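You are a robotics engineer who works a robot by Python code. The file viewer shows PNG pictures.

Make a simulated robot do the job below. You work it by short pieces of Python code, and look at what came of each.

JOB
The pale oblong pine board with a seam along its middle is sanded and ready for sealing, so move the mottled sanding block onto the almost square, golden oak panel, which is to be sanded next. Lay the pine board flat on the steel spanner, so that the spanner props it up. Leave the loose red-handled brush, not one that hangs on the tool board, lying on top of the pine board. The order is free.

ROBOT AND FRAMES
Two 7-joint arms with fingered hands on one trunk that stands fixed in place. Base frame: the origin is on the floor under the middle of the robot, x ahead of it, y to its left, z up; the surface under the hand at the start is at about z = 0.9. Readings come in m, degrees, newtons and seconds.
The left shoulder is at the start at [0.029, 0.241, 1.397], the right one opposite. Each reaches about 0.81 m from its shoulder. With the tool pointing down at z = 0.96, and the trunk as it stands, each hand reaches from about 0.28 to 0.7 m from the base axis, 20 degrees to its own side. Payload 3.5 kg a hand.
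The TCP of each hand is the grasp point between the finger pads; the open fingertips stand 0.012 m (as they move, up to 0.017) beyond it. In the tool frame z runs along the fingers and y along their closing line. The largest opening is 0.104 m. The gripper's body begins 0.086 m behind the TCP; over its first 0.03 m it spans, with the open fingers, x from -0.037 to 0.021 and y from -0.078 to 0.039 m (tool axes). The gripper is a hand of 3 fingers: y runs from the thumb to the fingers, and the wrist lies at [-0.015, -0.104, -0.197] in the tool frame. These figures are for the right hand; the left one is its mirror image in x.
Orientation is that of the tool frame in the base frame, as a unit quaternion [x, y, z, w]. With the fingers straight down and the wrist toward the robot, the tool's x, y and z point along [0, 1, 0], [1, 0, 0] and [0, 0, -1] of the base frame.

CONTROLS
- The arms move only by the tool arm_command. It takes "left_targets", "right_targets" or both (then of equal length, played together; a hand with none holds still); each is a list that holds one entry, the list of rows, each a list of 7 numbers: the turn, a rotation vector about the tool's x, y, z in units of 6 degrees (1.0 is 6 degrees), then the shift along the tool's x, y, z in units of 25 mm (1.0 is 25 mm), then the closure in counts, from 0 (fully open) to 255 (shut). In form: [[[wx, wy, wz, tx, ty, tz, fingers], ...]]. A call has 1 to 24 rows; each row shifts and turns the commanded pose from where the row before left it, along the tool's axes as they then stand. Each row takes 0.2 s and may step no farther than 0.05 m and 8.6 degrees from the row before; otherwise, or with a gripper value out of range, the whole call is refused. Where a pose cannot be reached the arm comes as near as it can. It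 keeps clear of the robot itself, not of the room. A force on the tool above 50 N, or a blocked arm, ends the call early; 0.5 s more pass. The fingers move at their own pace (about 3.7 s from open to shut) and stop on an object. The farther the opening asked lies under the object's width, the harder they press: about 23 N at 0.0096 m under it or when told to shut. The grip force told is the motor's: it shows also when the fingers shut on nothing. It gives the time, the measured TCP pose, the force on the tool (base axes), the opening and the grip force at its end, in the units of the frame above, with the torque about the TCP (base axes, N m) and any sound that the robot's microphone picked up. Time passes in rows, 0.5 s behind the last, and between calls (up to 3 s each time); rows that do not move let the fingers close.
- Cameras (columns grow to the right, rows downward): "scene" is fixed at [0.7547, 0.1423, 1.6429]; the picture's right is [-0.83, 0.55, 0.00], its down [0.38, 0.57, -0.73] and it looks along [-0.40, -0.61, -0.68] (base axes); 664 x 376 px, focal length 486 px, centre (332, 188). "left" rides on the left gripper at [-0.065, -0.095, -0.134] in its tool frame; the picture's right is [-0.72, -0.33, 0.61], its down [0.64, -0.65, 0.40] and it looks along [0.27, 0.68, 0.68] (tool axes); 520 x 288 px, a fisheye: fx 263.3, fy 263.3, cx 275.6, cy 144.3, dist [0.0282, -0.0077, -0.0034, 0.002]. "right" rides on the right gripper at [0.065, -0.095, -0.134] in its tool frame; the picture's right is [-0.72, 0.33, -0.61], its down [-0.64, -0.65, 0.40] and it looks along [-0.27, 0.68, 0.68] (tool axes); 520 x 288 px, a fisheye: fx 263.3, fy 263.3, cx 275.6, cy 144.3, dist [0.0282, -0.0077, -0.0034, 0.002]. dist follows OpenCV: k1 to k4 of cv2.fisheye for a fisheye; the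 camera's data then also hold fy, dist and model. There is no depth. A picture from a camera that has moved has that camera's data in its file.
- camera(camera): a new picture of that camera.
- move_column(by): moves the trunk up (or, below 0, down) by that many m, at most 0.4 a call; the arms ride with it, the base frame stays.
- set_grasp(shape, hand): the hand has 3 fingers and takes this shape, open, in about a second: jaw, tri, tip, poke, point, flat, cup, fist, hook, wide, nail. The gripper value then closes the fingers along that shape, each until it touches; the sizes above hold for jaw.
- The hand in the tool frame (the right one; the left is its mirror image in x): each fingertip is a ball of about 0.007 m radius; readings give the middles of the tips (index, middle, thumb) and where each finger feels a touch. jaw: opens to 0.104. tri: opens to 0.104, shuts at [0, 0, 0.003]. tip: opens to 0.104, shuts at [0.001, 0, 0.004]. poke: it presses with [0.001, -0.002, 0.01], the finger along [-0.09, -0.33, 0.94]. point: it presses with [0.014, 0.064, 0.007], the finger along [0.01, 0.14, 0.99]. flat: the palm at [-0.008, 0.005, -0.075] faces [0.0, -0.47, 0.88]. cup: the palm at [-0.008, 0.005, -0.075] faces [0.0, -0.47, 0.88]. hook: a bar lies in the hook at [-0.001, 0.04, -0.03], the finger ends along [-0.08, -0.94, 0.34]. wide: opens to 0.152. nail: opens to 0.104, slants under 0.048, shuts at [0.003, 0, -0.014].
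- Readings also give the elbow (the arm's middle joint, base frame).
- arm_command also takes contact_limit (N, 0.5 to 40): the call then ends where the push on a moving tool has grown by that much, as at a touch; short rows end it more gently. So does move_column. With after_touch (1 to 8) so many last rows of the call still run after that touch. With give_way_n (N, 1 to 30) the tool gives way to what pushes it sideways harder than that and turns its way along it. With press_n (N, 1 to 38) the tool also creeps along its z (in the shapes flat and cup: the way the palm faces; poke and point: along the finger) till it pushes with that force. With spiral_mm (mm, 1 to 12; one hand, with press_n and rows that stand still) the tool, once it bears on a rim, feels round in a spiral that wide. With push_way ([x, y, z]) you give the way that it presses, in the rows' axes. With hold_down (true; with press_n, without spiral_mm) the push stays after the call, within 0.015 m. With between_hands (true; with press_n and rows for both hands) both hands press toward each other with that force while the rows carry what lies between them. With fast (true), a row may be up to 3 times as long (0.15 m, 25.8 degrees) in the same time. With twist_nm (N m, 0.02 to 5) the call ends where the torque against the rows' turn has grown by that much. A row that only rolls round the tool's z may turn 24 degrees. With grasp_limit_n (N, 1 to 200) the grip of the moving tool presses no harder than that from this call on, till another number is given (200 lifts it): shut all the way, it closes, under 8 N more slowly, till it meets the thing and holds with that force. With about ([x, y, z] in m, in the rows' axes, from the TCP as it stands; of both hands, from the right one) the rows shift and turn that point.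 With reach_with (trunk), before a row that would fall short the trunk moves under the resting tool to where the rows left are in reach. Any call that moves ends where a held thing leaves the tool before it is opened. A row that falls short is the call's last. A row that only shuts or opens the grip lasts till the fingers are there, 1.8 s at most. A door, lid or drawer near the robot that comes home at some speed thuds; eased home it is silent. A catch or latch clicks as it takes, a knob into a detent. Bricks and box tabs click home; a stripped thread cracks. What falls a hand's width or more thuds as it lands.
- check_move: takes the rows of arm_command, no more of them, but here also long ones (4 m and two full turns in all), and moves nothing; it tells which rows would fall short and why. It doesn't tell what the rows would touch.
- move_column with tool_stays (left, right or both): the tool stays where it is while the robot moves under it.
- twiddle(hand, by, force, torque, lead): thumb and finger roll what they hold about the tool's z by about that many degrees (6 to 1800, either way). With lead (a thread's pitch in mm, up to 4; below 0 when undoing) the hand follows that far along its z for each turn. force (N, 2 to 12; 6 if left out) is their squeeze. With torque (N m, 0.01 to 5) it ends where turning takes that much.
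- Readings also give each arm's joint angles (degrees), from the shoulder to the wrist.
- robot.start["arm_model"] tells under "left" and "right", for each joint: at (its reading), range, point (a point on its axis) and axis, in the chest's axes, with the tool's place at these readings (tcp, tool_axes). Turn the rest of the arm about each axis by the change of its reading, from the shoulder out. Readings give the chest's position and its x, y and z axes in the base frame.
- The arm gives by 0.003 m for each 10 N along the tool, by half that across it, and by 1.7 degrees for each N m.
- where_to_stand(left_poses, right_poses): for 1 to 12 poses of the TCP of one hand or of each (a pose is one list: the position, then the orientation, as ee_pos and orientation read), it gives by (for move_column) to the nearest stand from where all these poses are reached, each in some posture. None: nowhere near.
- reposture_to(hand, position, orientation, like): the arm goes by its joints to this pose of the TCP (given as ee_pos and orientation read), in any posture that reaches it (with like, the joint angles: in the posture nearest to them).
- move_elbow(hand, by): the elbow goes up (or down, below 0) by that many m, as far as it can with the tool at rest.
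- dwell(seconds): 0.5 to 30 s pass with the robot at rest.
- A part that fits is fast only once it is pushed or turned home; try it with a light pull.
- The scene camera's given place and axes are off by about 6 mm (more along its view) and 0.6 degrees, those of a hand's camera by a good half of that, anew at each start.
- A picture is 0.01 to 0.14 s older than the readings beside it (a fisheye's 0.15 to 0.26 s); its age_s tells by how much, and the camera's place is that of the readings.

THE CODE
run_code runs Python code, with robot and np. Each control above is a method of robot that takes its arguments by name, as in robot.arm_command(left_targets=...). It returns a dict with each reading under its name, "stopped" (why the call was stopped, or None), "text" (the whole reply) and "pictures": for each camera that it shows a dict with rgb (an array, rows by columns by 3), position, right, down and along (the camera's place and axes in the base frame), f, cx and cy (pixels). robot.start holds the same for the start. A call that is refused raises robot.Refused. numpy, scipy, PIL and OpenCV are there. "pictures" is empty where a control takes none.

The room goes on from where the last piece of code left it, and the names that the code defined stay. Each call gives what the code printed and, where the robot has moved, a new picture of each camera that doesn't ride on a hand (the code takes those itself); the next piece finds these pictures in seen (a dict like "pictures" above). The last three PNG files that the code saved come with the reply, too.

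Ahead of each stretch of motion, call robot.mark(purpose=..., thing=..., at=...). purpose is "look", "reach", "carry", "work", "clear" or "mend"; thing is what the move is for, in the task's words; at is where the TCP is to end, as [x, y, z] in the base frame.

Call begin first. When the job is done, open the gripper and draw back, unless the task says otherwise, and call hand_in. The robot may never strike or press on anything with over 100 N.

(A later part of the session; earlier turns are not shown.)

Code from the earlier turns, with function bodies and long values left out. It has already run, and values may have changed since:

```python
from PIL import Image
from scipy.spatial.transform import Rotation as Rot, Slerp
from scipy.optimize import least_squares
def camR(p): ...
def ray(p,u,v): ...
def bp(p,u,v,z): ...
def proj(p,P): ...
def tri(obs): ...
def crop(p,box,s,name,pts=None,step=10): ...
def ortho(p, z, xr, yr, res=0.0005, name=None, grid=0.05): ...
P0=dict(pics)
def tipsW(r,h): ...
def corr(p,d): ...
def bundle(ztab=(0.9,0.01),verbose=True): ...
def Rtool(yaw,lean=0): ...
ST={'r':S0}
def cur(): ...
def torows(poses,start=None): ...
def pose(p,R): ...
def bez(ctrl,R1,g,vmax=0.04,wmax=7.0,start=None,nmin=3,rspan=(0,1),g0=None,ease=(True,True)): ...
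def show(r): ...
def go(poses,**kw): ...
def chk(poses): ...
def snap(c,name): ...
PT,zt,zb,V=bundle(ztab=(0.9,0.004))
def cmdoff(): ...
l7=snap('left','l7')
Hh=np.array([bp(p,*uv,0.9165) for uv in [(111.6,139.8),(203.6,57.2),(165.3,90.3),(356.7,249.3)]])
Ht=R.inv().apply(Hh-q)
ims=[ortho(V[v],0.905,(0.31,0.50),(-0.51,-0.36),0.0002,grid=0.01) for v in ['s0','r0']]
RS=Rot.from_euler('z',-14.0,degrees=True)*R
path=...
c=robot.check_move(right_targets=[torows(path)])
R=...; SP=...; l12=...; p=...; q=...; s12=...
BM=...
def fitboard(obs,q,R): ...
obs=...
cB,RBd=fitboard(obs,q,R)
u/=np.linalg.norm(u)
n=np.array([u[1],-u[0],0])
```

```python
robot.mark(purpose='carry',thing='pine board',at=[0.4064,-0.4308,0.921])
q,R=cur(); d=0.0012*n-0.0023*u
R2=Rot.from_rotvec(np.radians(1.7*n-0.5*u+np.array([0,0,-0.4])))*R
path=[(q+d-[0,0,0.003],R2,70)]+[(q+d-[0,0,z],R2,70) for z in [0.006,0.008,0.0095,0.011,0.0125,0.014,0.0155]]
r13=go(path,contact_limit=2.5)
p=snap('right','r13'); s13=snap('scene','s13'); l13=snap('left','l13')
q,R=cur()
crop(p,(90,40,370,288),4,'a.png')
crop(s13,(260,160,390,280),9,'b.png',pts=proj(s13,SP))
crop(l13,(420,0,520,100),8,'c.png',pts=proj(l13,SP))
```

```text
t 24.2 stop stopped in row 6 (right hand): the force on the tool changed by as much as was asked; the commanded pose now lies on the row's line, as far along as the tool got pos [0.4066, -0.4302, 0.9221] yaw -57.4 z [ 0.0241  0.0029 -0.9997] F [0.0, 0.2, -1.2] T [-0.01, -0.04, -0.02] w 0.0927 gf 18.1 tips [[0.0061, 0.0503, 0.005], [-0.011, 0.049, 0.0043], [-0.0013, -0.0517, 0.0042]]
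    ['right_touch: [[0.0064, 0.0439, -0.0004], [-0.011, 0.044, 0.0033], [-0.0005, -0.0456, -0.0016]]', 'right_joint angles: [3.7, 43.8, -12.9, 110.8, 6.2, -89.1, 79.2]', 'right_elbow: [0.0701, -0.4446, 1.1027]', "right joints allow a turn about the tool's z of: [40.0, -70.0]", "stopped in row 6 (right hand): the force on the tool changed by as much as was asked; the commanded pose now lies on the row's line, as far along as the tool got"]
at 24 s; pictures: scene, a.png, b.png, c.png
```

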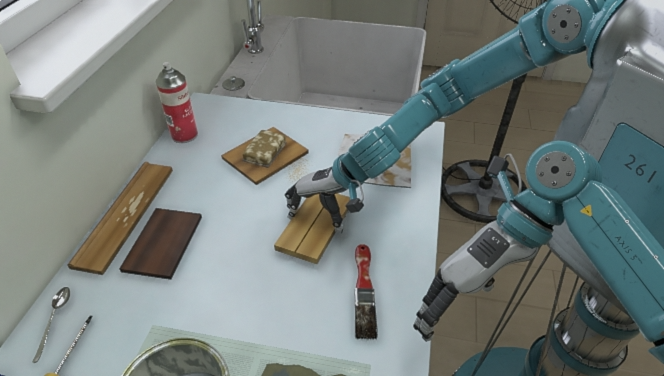

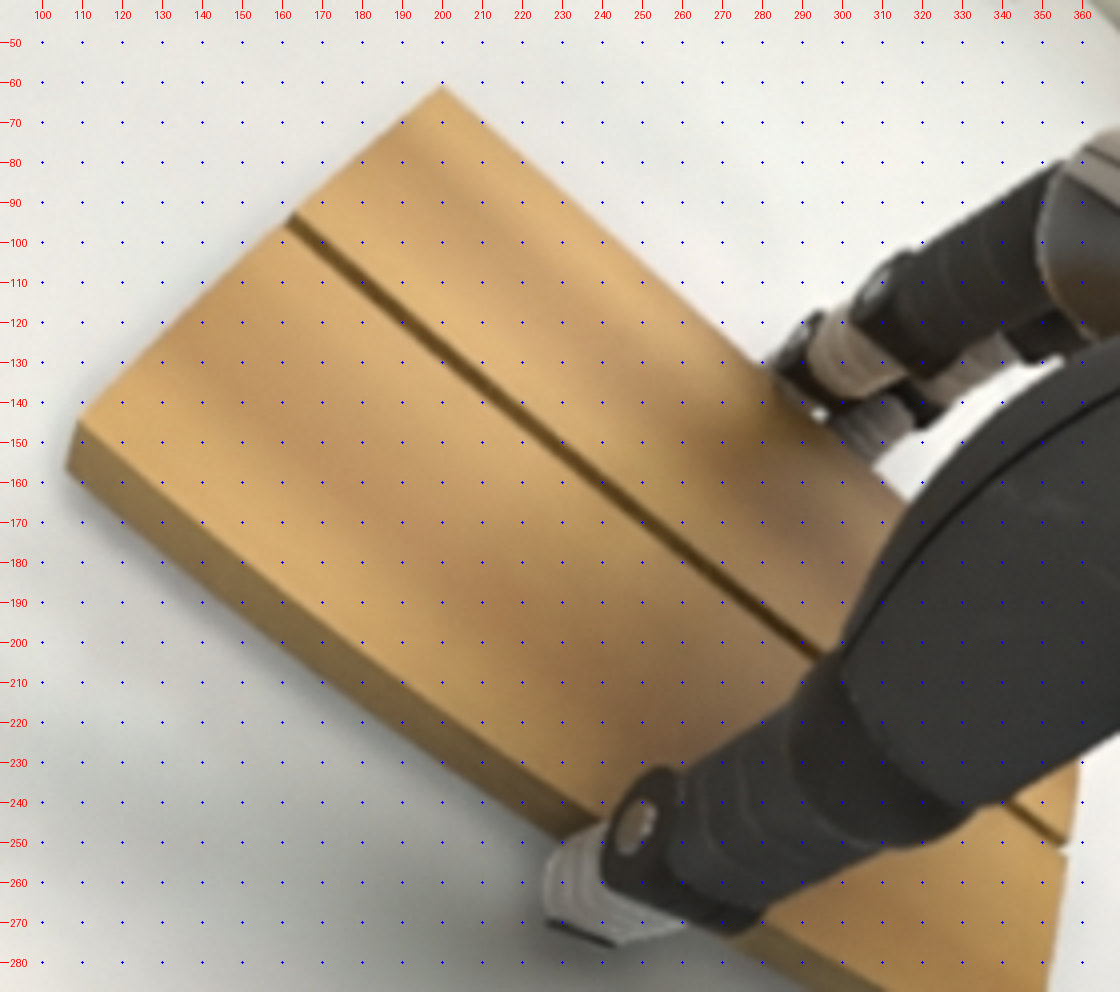

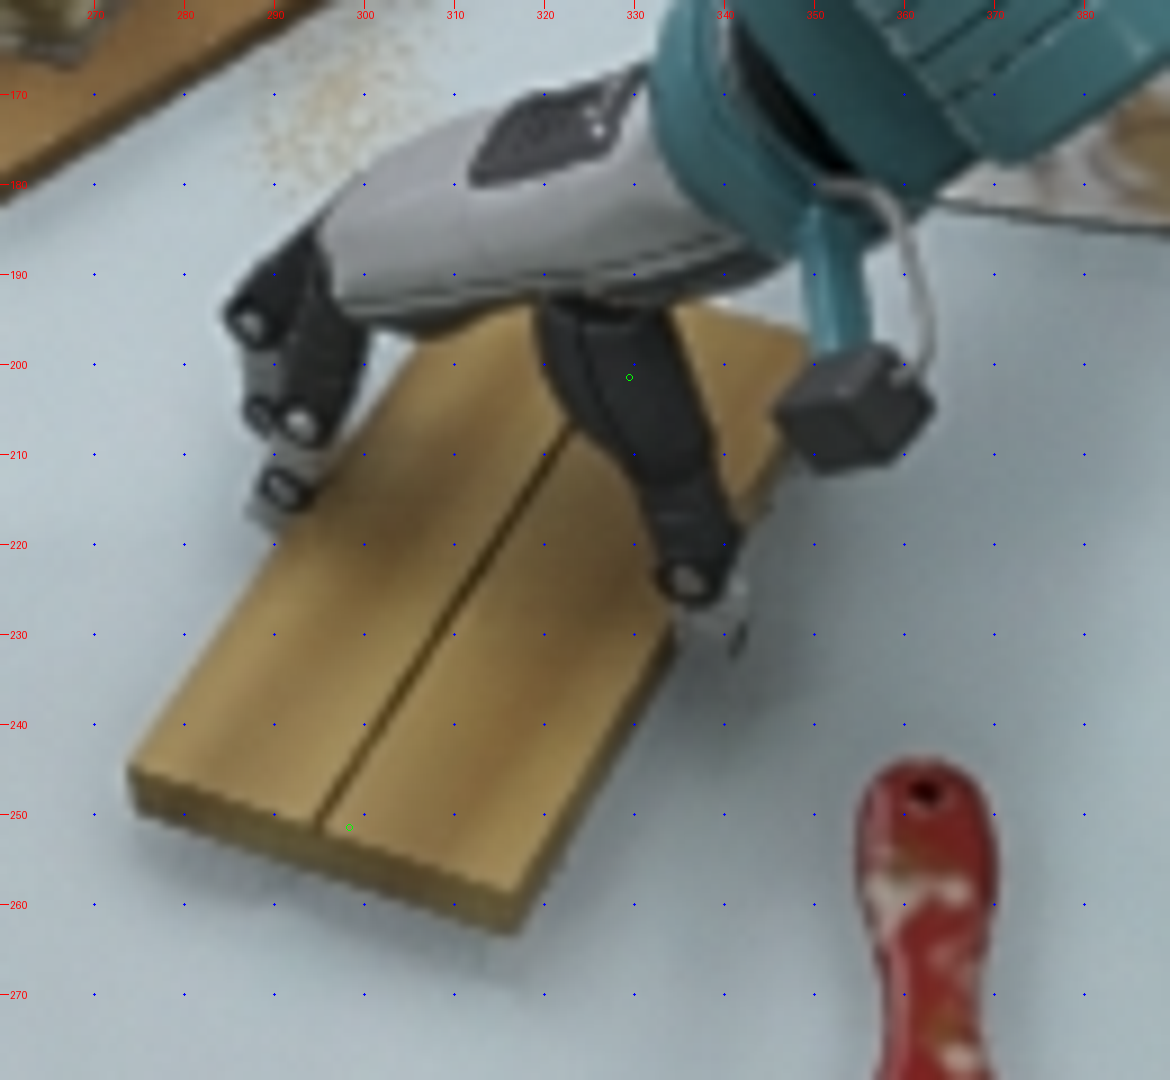

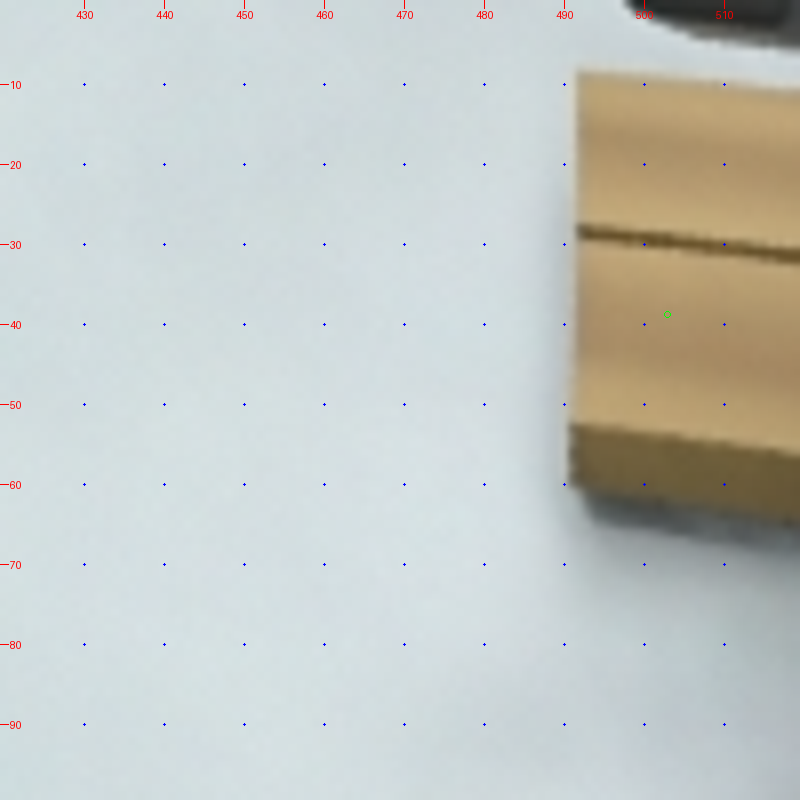

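```python
obs=[(s13,'n',(317.5,259),.5),(s13,'f',(273.4,244.3),.5),(s13,'s',(294.8,251.6),.5),(s13,'nb',(317,263.7),.5),(s13,'fb',(274.2,249.5),.5),
(l13,'n',(490.6,52.1),1),(l13,'f',(491.3,8.1),1),(l13,'s',(491.4,28.3),1),(l13,'nb',(490.5,60.1),1),
(p,'n',(108.8,144),2),(p,'f',(200,60.7),2),(p,'s',(161.8,94.2),2),(p,'e',(356.7,251.5),2),(p,'nb',(105.4,156.3),2)]
cB,RBd=fitboard(obs,q,R)
lat=(cB-SP.mean(0))@n; print('lateral',lat,'along',(cB-SP.mean(0))@u)
if abs(lat)<0.0025:
    robot.mark(purpose='clear',thing='pine board',at=[float(a) for a in q])
    q2=q-[0,0,0.0007]
    r14=go([(q2,R,70),(q2,R,0)])
    p=snap('right','r14'); s14=snap('scene','s14'); l14=snap('left','l14')
    crop(p,(90,40,370,288),4,'a.png')
    crop(s14,(260,160,390,280),9,'b.png',pts=proj(s14,SP))
    crop(l14,(420,0,520,100),8,'c.png',pts=proj(l14,SP))
```

```text
centre top [ 0.4085 -0.4295  0.9239] axis 33.36356344979284 pitch,roll [ 0.7421 -0.826 ] res [-2.1 -1.   0.3 -0.2 -0.2 -0.7 -0.6 -0.2  0.  -0.4  0.9  0.6  0.5  0.2  0.7  0.5  1.   0.3 -1.3  0.3 -1.1 -0.2 -1.6 -0.2 -0.1 -0.2 -0.9  0.2]
spanner ends in board frame [[ 0.074   0.0013  0.0188]
 [-0.0749  0.0001  0.0169]]
lateral -0.0004421448355374012 along 0.0002315643966179861
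t 29.0 stop None pos [0.4065, -0.4303, 0.9216] yaw -57.4 z [ 0.0241  0.0029 -0.9997] F [-0.3, 0.1, -0.1] T [0.0, 0.01, 0.02] w 0.0995 gf 0.0 tips [[0.0058, 0.0577, 0.0033], [-0.0109, 0.0572, 0.004], [-0.0001, -0.059, 0.0016]]
    ['right_joint angles: [3.7, 43.8, -12.9, 110.7, 6.2, -89.0, 79.2]', 'right_elbow: [0.0701, -0.4446, 1.1027]', "right joints allow a turn about the tool's z of: [40.0, -70.0]"]
at 29 s; pictures: scene, a.png, b.png, c.png
```

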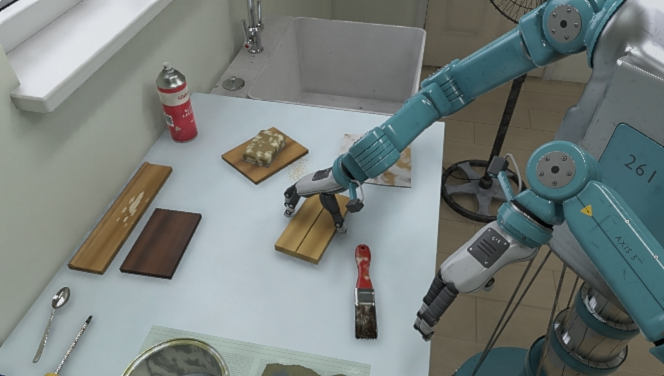

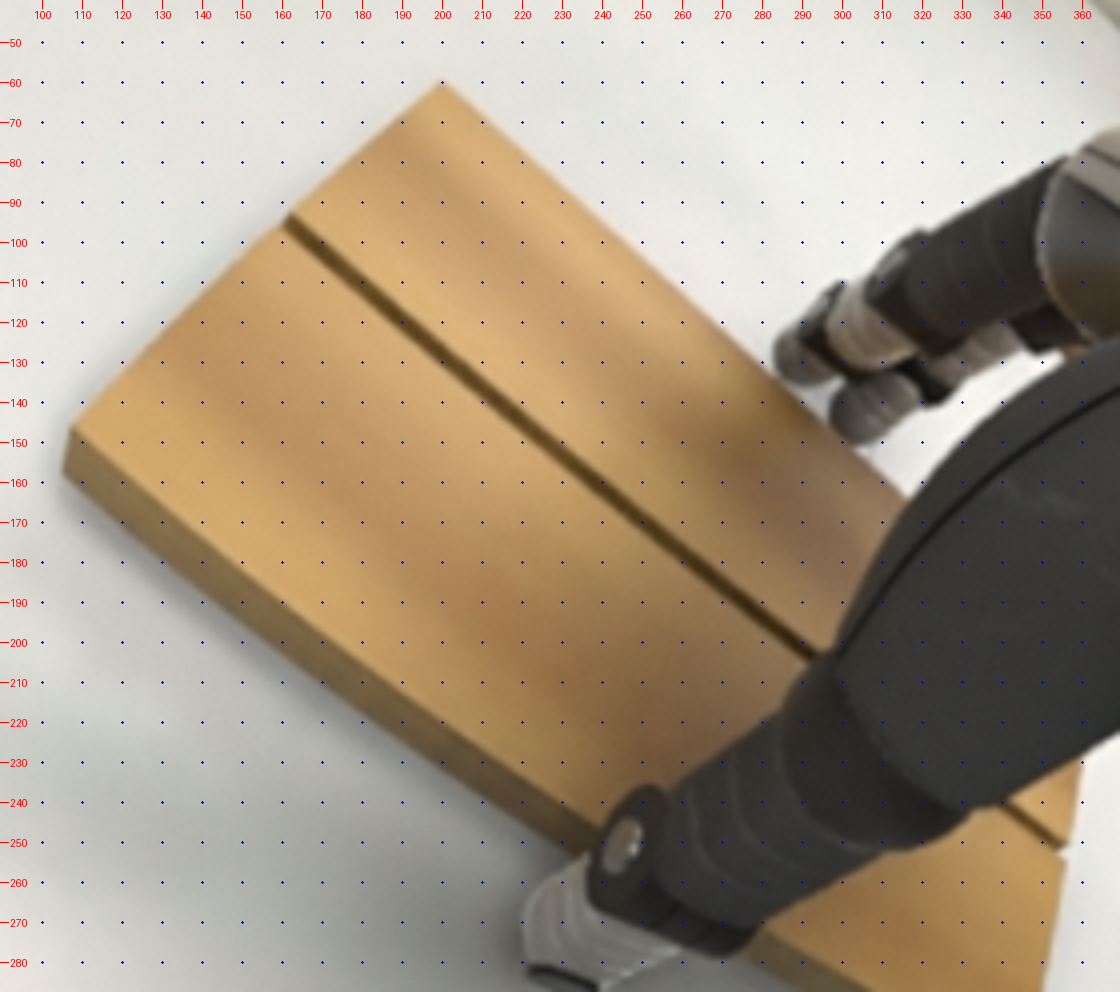

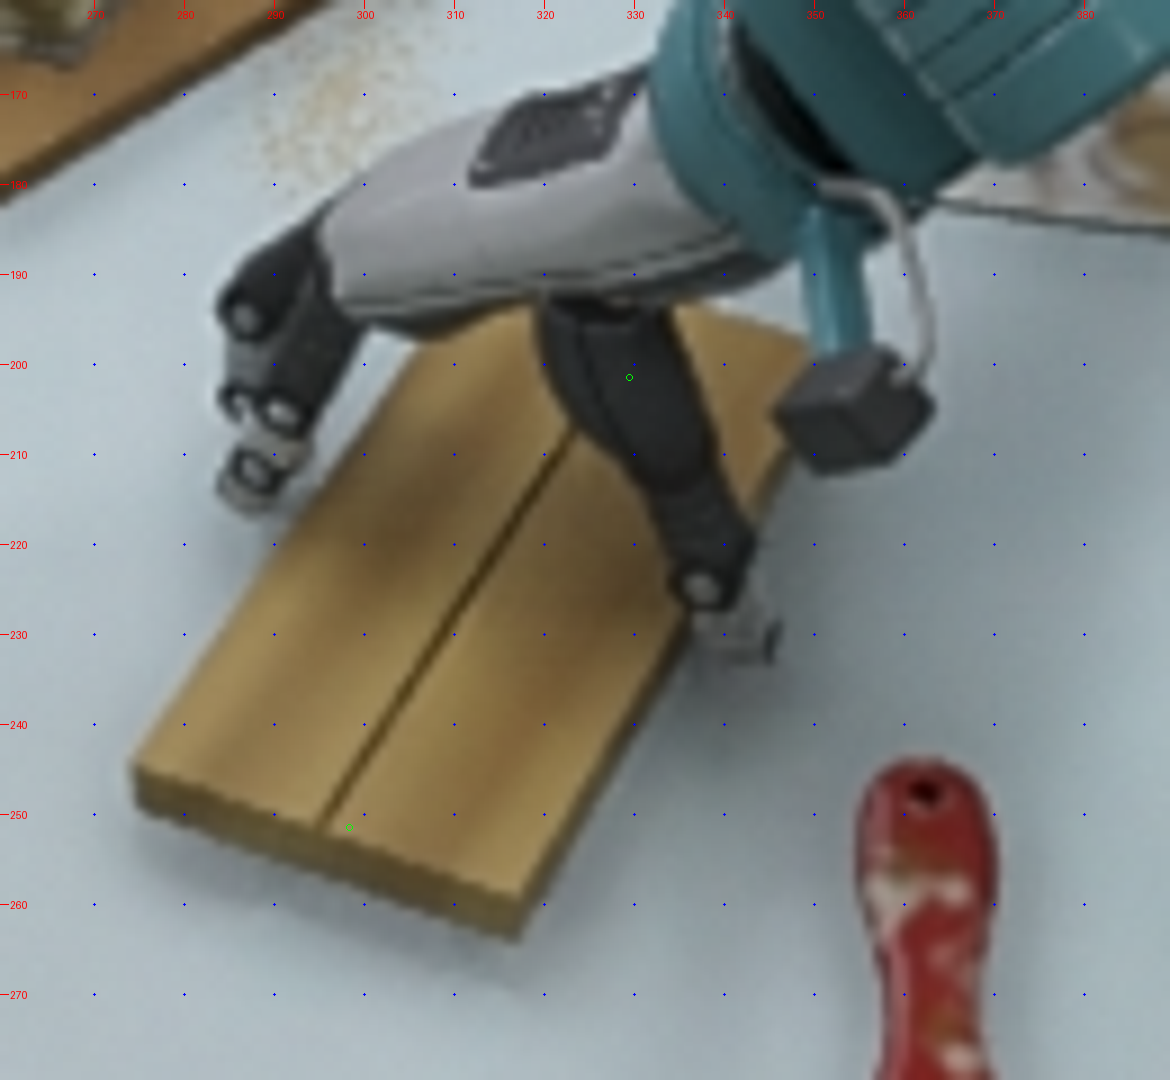

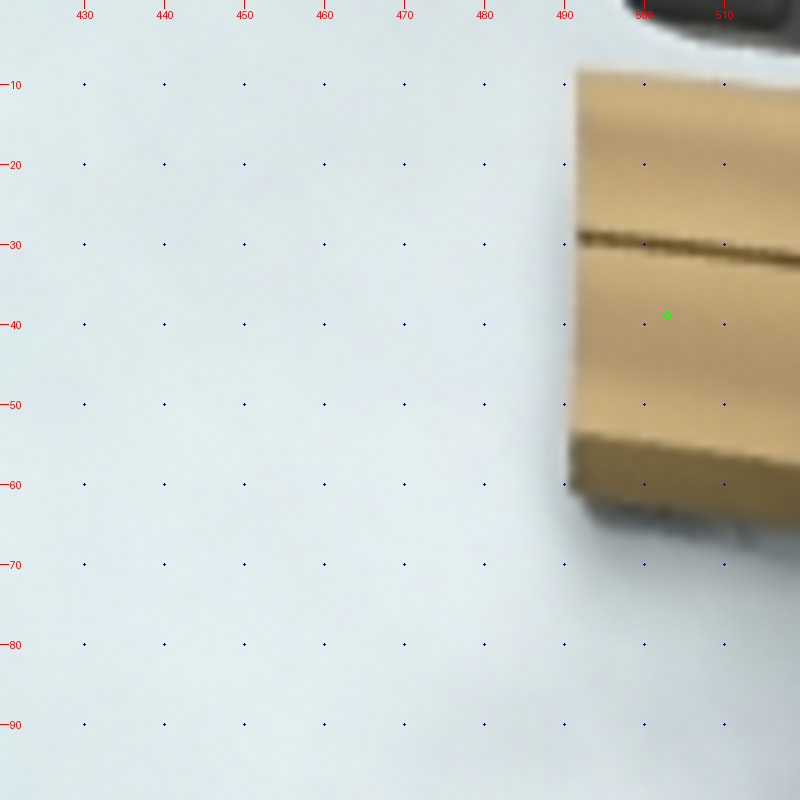

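```python
ims=[ortho(c,0.908,(0.34,0.50),(-0.35,-0.15),0.0003,grid=0.01) for c in [s14,V['r0'],l14,V['l0']]]
A=[np.array(i) for i in ims]; Image.fromarray(np.vstack([np.hstack(A[:2]),np.hstack(A[2:])])).save('a.png')
q,R=cur(); RR=Rtool(-34.3); GB=np.array([0.4235,-0.2385,0.9125])
def brushpath():
    a=[(q+[0,0,0.007],R,0),(q+[0,0,0.021],R,0)]
    b=bez([q+[0,0.002,0.055],[GB[0],GB[1]-0.02,0.975],[GB[0],GB[1],0.94]],RR,125,vmax=0.032,start=(a[-1][0],R),ease=(False,True),rspan=(0.05,0.9))
    return a+b
path=brushpath(); N=len(path); print(np.array([a[0] for a in path]))
lq=np.array(ST['r']['left_ee_pos']); lR=Rot.from_quat(ST['r']['left_orientation'])
ss=np.clip(np.arange(1,N+1)/(N-3),0,1); ss=ss*ss*(3-2*ss)
lrows=torows([(lq+s_*np.array([0,0.09,0]),lR,0) for s_ in ss],start=(lq,lR))
print(robot.check_move(right_targets=[torows(path)])['text'])
print(robot.check_move(right_targets=[torows(path)],left_targets=[lrows])['text'])
print(ST['r']['left_joint angles'],ST['r']['left_elbow'])
```

```text
[[ 0.4065 -0.4303  0.9286]
 [ 0.4065 -0.4303  0.9426]
 [ 0.4087 -0.407   0.9602]
 [ 0.4116 -0.3767  0.9657]
 [ 0.4146 -0.3459  0.9672]
 [ 0.4174 -0.3151  0.9659]
 [ 0.4202 -0.2846  0.9617]
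 [ 0.4223 -0.2586  0.9543]
 [ 0.4233 -0.2435  0.9458]
 [ 0.4235 -0.2385  0.94  ]]
every row is in reach
right fingertips at the last pose, as now bent (base frame): [[0.474, -0.267, 0.938], [0.465, -0.281, 0.937], [0.374, -0.206, 0.938]]
every row is in reach
left fingertips at the last pose, as now bent (base frame): [[0.461, 0.012, 1.073], [0.462, 0.029, 1.072], [0.344, 0.018, 1.074]]
right fingertips at the last pose, as now bent (base frame): [[0.474, -0.267, 0.938], [0.465, -0.281, 0.937], [0.374, -0.206, 0.938]]
[69.4, 0.5, -79.5, 105.0, 30.7, -107.8, 88.2] [0.3164, 0.2171, 1.2085]
at 29 s; pictures: scene, a.png
```

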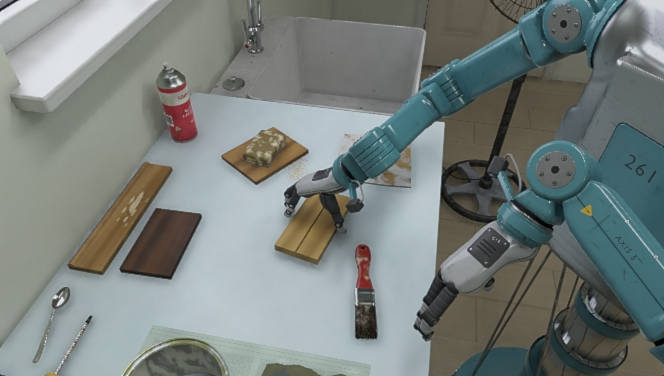

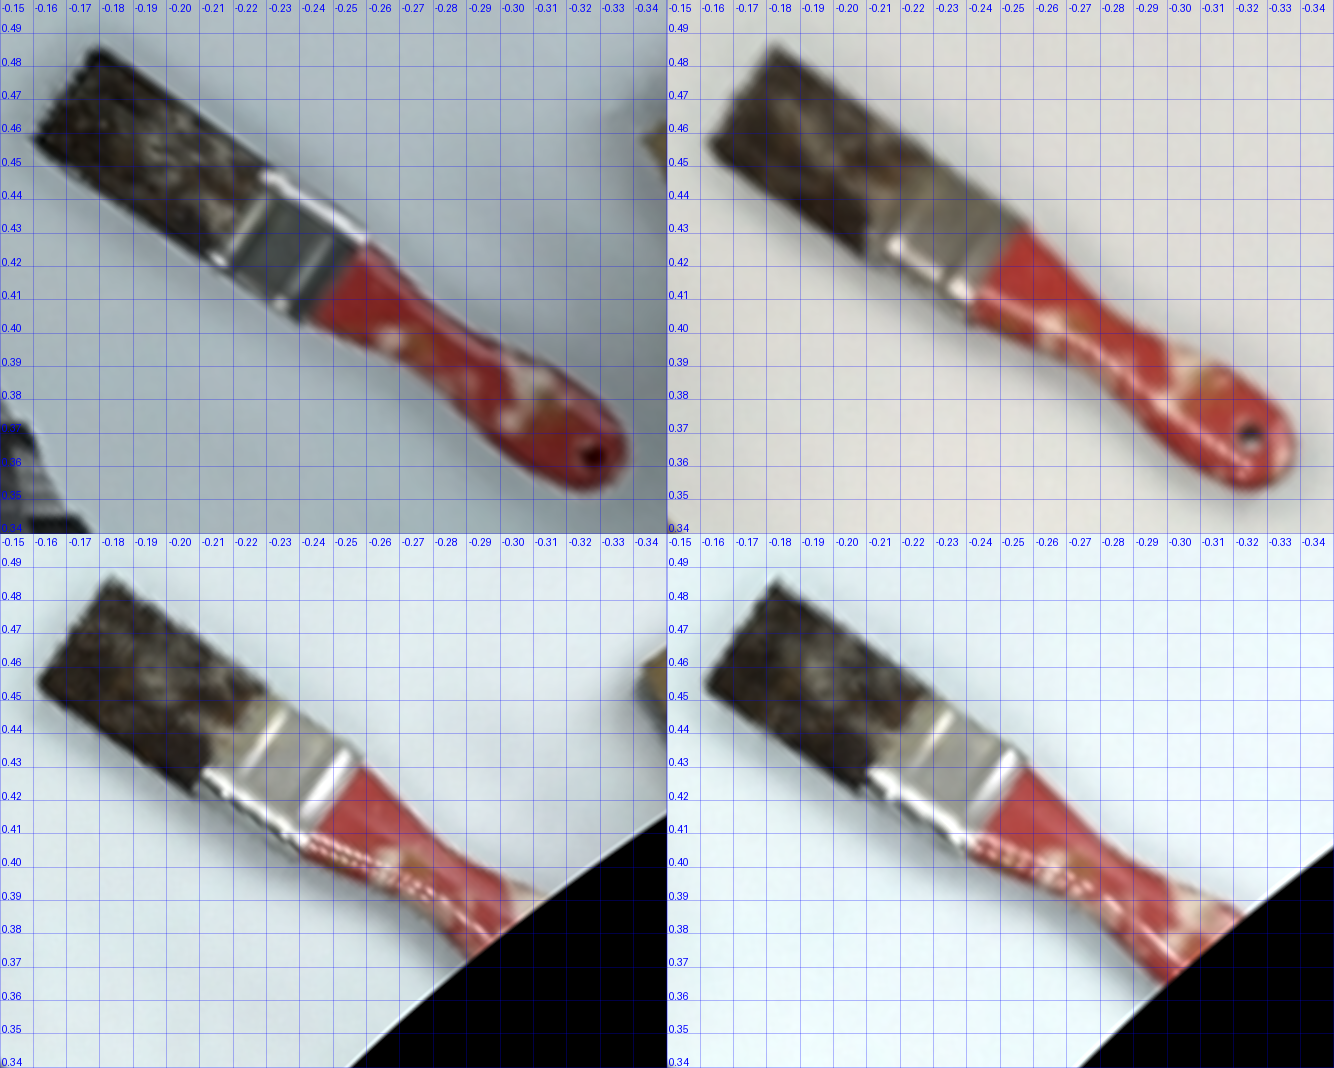

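```python
q,R=cur(); RR=Rtool(-34.4); GB=np.array([0.4256,-0.2353,0.9125])
a=[(q+[0,0,0.008],R,0),(q+[0,0,0.028],R,0)]
path=a+bez([q+[0,0.0,0.07],[GB[0],GB[1]-0.02,0.975],[GB[0],GB[1],0.94]],RR,125,vmax=0.032,start=(a[-1][0],R),ease=(False,True),rspan=(0.05,0.9))
N=len(path)
ss=np.clip(np.arange(1,N+1)/(N-2),0,1); ss=ss*ss*(3-2*ss)
lrows=torows([(lq+s_*np.array([0,0.09,0]),lR,0) for s_ in ss],start=(lq,lR))
robot.mark(purpose='reach',thing='red-handled brush',at=[float(x) for x in GB])
r15=go(path,left_targets=[lrows])
p=snap('right','r15'); s15=snap('scene','s15')
ub=np.array([np.cos(np.radians(55.6)),np.sin(np.radians(55.6)),0]); nb=np.array([ub[1],-ub[0],0]); FC=np.array([0.4262,-0.2345,0.913])
FP=np.array([FC+i*0.017*ub+j*0.015*nb for i in (-1,1) for j in (-1,1)])
crop(p,(0,0,520,288),3,'a.png',step=20,pts=np.r_[proj(p,FP),proj(p,[PT['hole'],PT['A'],PT['rag'],PT['B']])])
crop(s15,(260,170,440,350),6,'b.png',pts=proj(s15,FP))
print(cmdoff())
```

```text
t 31.4 stop None pos [0.4267, -0.2347, 0.9388] yaw -34.3 z [ 0.0027 -0.0008 -1.    ] F [0.1, 0.0, 0.3] T [0.02, 0.02, 0.0] w 0.0528 gf 0.0 tips [[0.0063, 0.0336, 0.0036], [-0.011, 0.0319, 0.0048], [0.0009, -0.0355, 0.003]]
    ['right_joint angles: [18.3, 29.6, -36.8, 117.2, -2.4, -99.4, 71.7]', 'right_elbow: [0.1317, -0.3719, 1.0708]', "left joints allow a turn about the tool's z of: [250.0, -80.0]", "right joints allow a turn about the tool's z of: [50.0, -260.0]"]
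[-0.0016 -0.0019  0.0013]
at 31 s; pictures: scene, a.png, b.png
```

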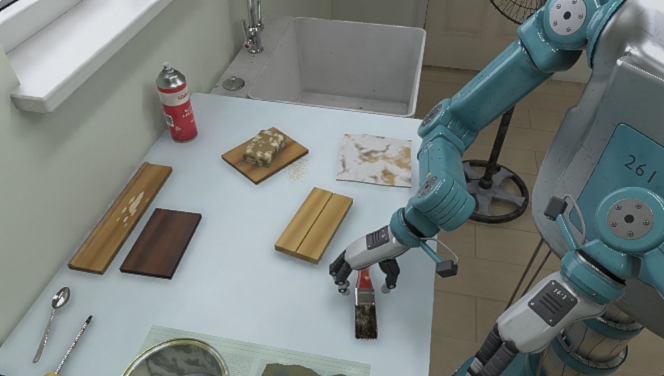

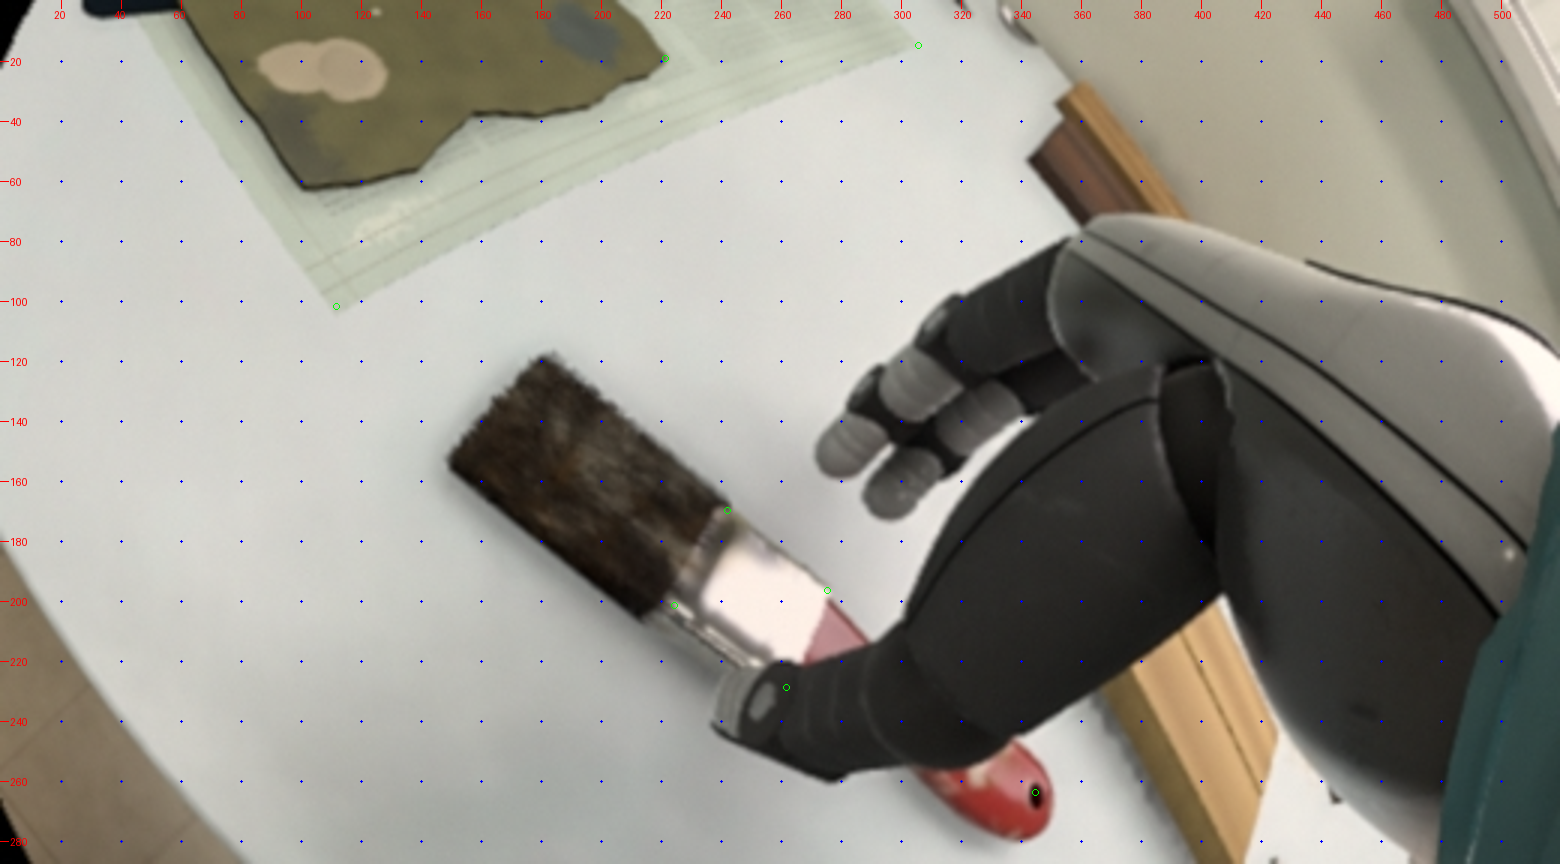

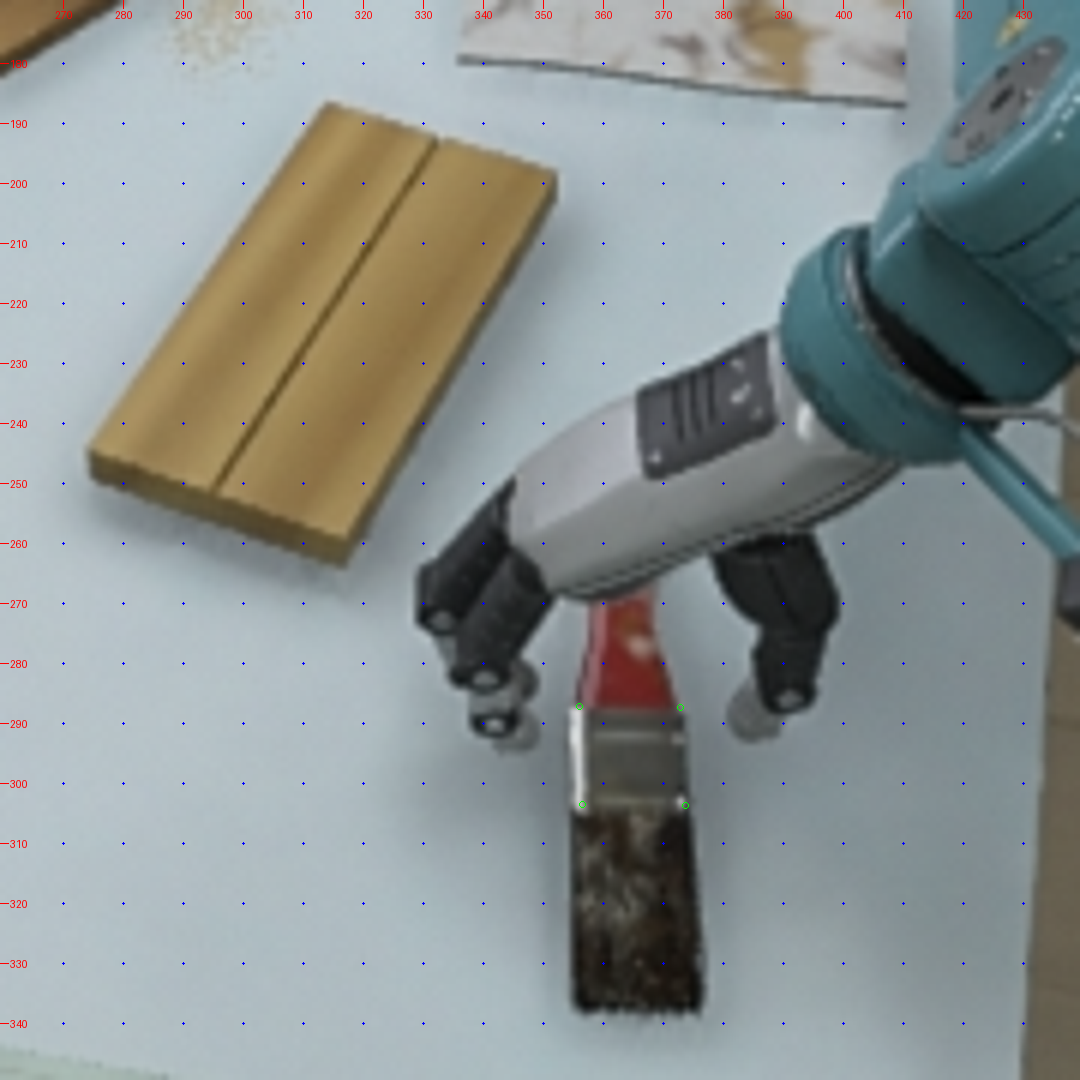

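```python
robot.mark(purpose='reach',thing='red-handled brush',at=[0.4262,-0.2353,0.9125])
c0=np.array([0.4262,-0.2353,0])
r16=go([(c0+[0,0,z],RR,125) for z in [0.934,0.929,0.924,0.9195,0.916,0.9135,0.912]],contact_limit=2.5)
p=snap('right','r16'); crop(p,(130,60,400,288),4,'a.png',pts=proj(p,FP))
if r16['right_ee_pos'][2]<0.9145:
    q,R=cur()
    r17=go([(q,R,215)],grasp_limit_n=10)
    p=snap('right','r17'); crop(p,(130,60,400,288),4,'b.png',pts=proj(p,FP))
```

```text
t 33.2 stop None pos [0.4248, -0.2371, 0.9129] yaw -34.3 z [ 0.0018  0.0009 -1.    ] F [-0.1, 0.7, -0.1] T [0.0, 0.0, -0.03] w 0.0528 gf 0.1 tips [[0.0063, 0.0336, 0.0036], [-0.011, 0.0319, 0.0048], [0.0009, -0.0355, 0.003]]
    ['right_joint angles: [16.1, 29.4, -37.5, 113.7, -4.1, -94.5, 73.1]', 'right_elbow: [0.1212, -0.3732, 1.0664]', "right joints allow a turn about the tool's z of: [60.0, -250.0]"]
t 34.4 stop None pos [0.4248, -0.2371, 0.913] yaw -34.3 z [ 0.0018  0.0009 -1.    ] F [0.3, 0.1, 0.1] T [-0.01, 0.0, -0.02] w 0.0308 gf 10.1 tips [[0.0064, 0.0225, 0.0042], [-0.0114, 0.0225, 0.0038], [0.0004, -0.0238, 0.0023]]
    ['right_mean force: [0.23, -0.08, 0.27]', 'right_touch: [[0.0062, 0.0176, 0.0043], [-0.0116, 0.0172, 0.0039], [-0.0005, -0.018, 0.0037]]', 'right_joint angles: [16.1, 29.4, -37.5, 113.7, -4.1, -94.5, 73.1]', 'right_elbow: [0.1218, -0.375, 1.0673]', "right joints allow a turn about the tool's z of: [60.0, -250.0]"]
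at 34 s; pictures: scene, a.png, b.png
```

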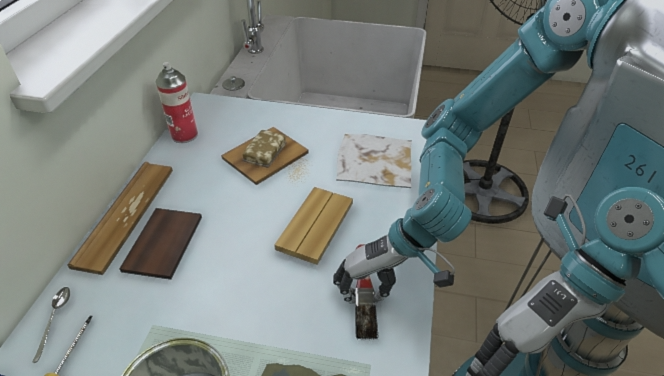

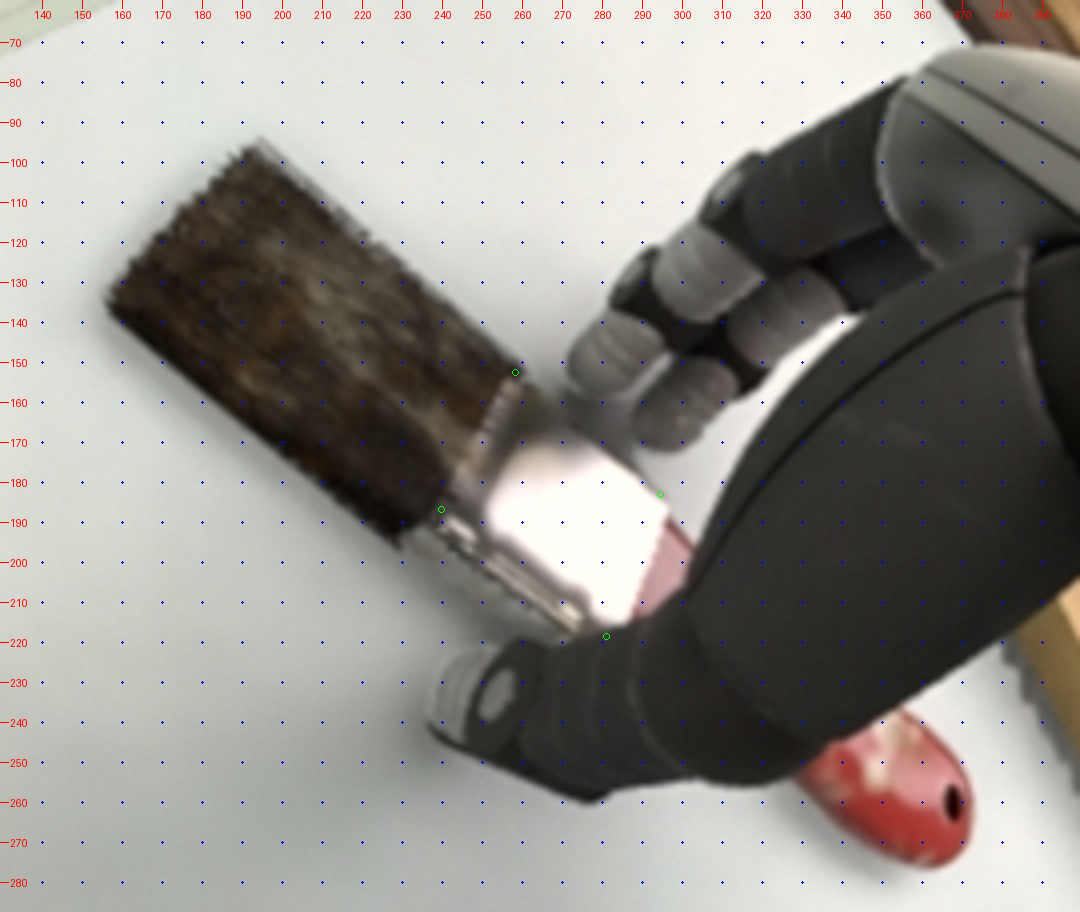

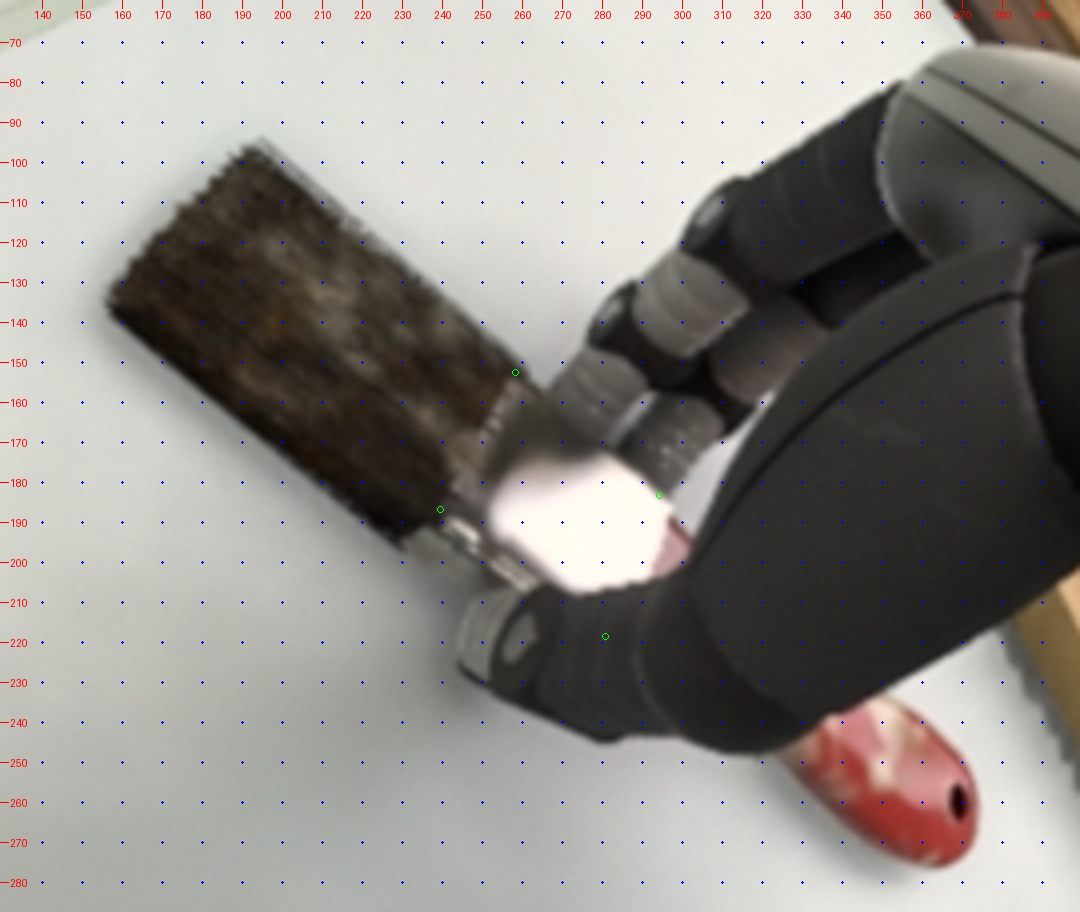

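```python
obs=[(s15,'n',(317.7,259.5),.5),(s15,'f',(273.7,244),.5),(s15,'s',(295,251.7),.5),(s15,'nb',(317.3,264.3),.5),(s15,'fb',(274.5,249.2),.5),(s15,'f2',(314,186),.5),(s15,'n2',(352.6,198.2),.5),(s15,'e',(333,192),.5),
(l14,'n',(490.7,53.4),1),(l14,'f',(491.3,8.0),1),(l14,'s',(491.5,29),1),(l14,'nb',(490.6,61),1)]
cB,RBd=fitboard(obs,cB,RBd)
robot.mark(purpose='carry',thing='red-handled brush',at=[float(cB[0]+0.017*u[0]),float(cB[1]+0.017*u[1]),0.936])
q,R=cur(); T_=SP.mean(0)+0.017*u+0.0003*n
RP=Rot.from_rotvec(np.radians(0.7)*n)*Rot.from_euler('z',-22.5,degrees=True)*R
path=bez([[q[0],q[1],0.985],[q[0],q[1]-0.01,0.98],[T_[0],T_[1],0.985],[T_[0],T_[1],0.947]],RP,215,vmax=0.026,rspan=(0.15,0.9))
c=robot.check_move(right_targets=[torows(path)]); print(c['text'],len(path)); print(np.array([a[0] for a in path]))
if c['text'].startswith('every row') and np.linalg.norm((cB-SP.mean(0))[:2])<0.004:
    r18=go(path)
    p=snap('right','r18'); s18=snap('scene','s18'); l18=snap('left','l18')
    Bw=cB+RBd.apply(np.array(list(BM.values())))
    crop(p,(100,40,400,288),4,'a.png',pts=proj(p,Bw))
    crop(s18,(260,160,390,280),9,'b.png',pts=np.r_[proj(s18,Bw),proj(s18,tipsW(r18,'right'))])
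    crop(l18,(420,0,520,100),8,'c.png',pts=proj(l18,Bw))
    print(cmdoff(), RBd.inv().apply(cur()[0]-cB))
```

```text
centre top [ 0.4082 -0.4271  0.9242] axis 33.21186500671968 pitch,roll [1.2977 0.6976] res [-1.2 -0.4  0.8  0.1  0.6 -0.3 -0.4  0.2  0.1 -0.1 -0.3  0.1  0.1 -0.2  0.   0.  -0.2  0.4 -0.2 -0.1 -0.2  0.2 -0.1  0.2]
spanner ends in board frame [[ 0.0727  0.0027  0.0199]
 [-0.0762  0.002   0.0165]]
every row is in reach
right fingertips at the last pose, as now bent (base frame): [[0.439, -0.435, 0.943], [0.426, -0.446, 0.943], [0.409, -0.4, 0.944]] 12
[[ 0.4248 -0.2371  0.92  ]
 [ 0.4248 -0.238   0.9358]
 [ 0.4247 -0.2463  0.9585]
 [ 0.4245 -0.2669  0.9712]
 [ 0.4243 -0.291   0.9757]
 [ 0.424  -0.3156  0.9767]
 [ 0.4238 -0.3401  0.9759]
 [ 0.4235 -0.3645  0.9733]
 [ 0.4233 -0.3886  0.9687]
 [ 0.4231 -0.4088  0.9615]
 [ 0.4229 -0.4193  0.9528]
 [ 0.4229 -0.421   0.947 ]]
t 37.2 stop None pos [0.4204, -0.4188, 0.9458] yaw -57.0 z [ 0.0117  0.0097 -0.9999] F [0.7, -0.3, -0.3] T [-0.03, -0.02, -0.03] w 0.0304 gf 9.6 tips [[0.0062, 0.0211, 0.0036], [-0.0113, 0.0227, 0.0037], [0.0004, -0.0238, 0.0023]]
    ['right_touch: [[0.0051, 0.0172, 0.0037], [-0.0112, 0.0165, 0.0043], [0.0002, -0.0181, 0.0027]]', 'right_joint angles: [8.8, 42.5, -13.4, 111.5, 7.5, -94.4, 76.3]', 'right_elbow: [0.0892, -0.4394, 1.1006]', "right joints allow a turn about the tool's z of: [30.0, -240.0]"]
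[ 0.0016 -0.0015  0.0008] [ 0.0153 -0.     -0.0213]
at 37 s; pictures: scene, a.png, b.png, c.png
```

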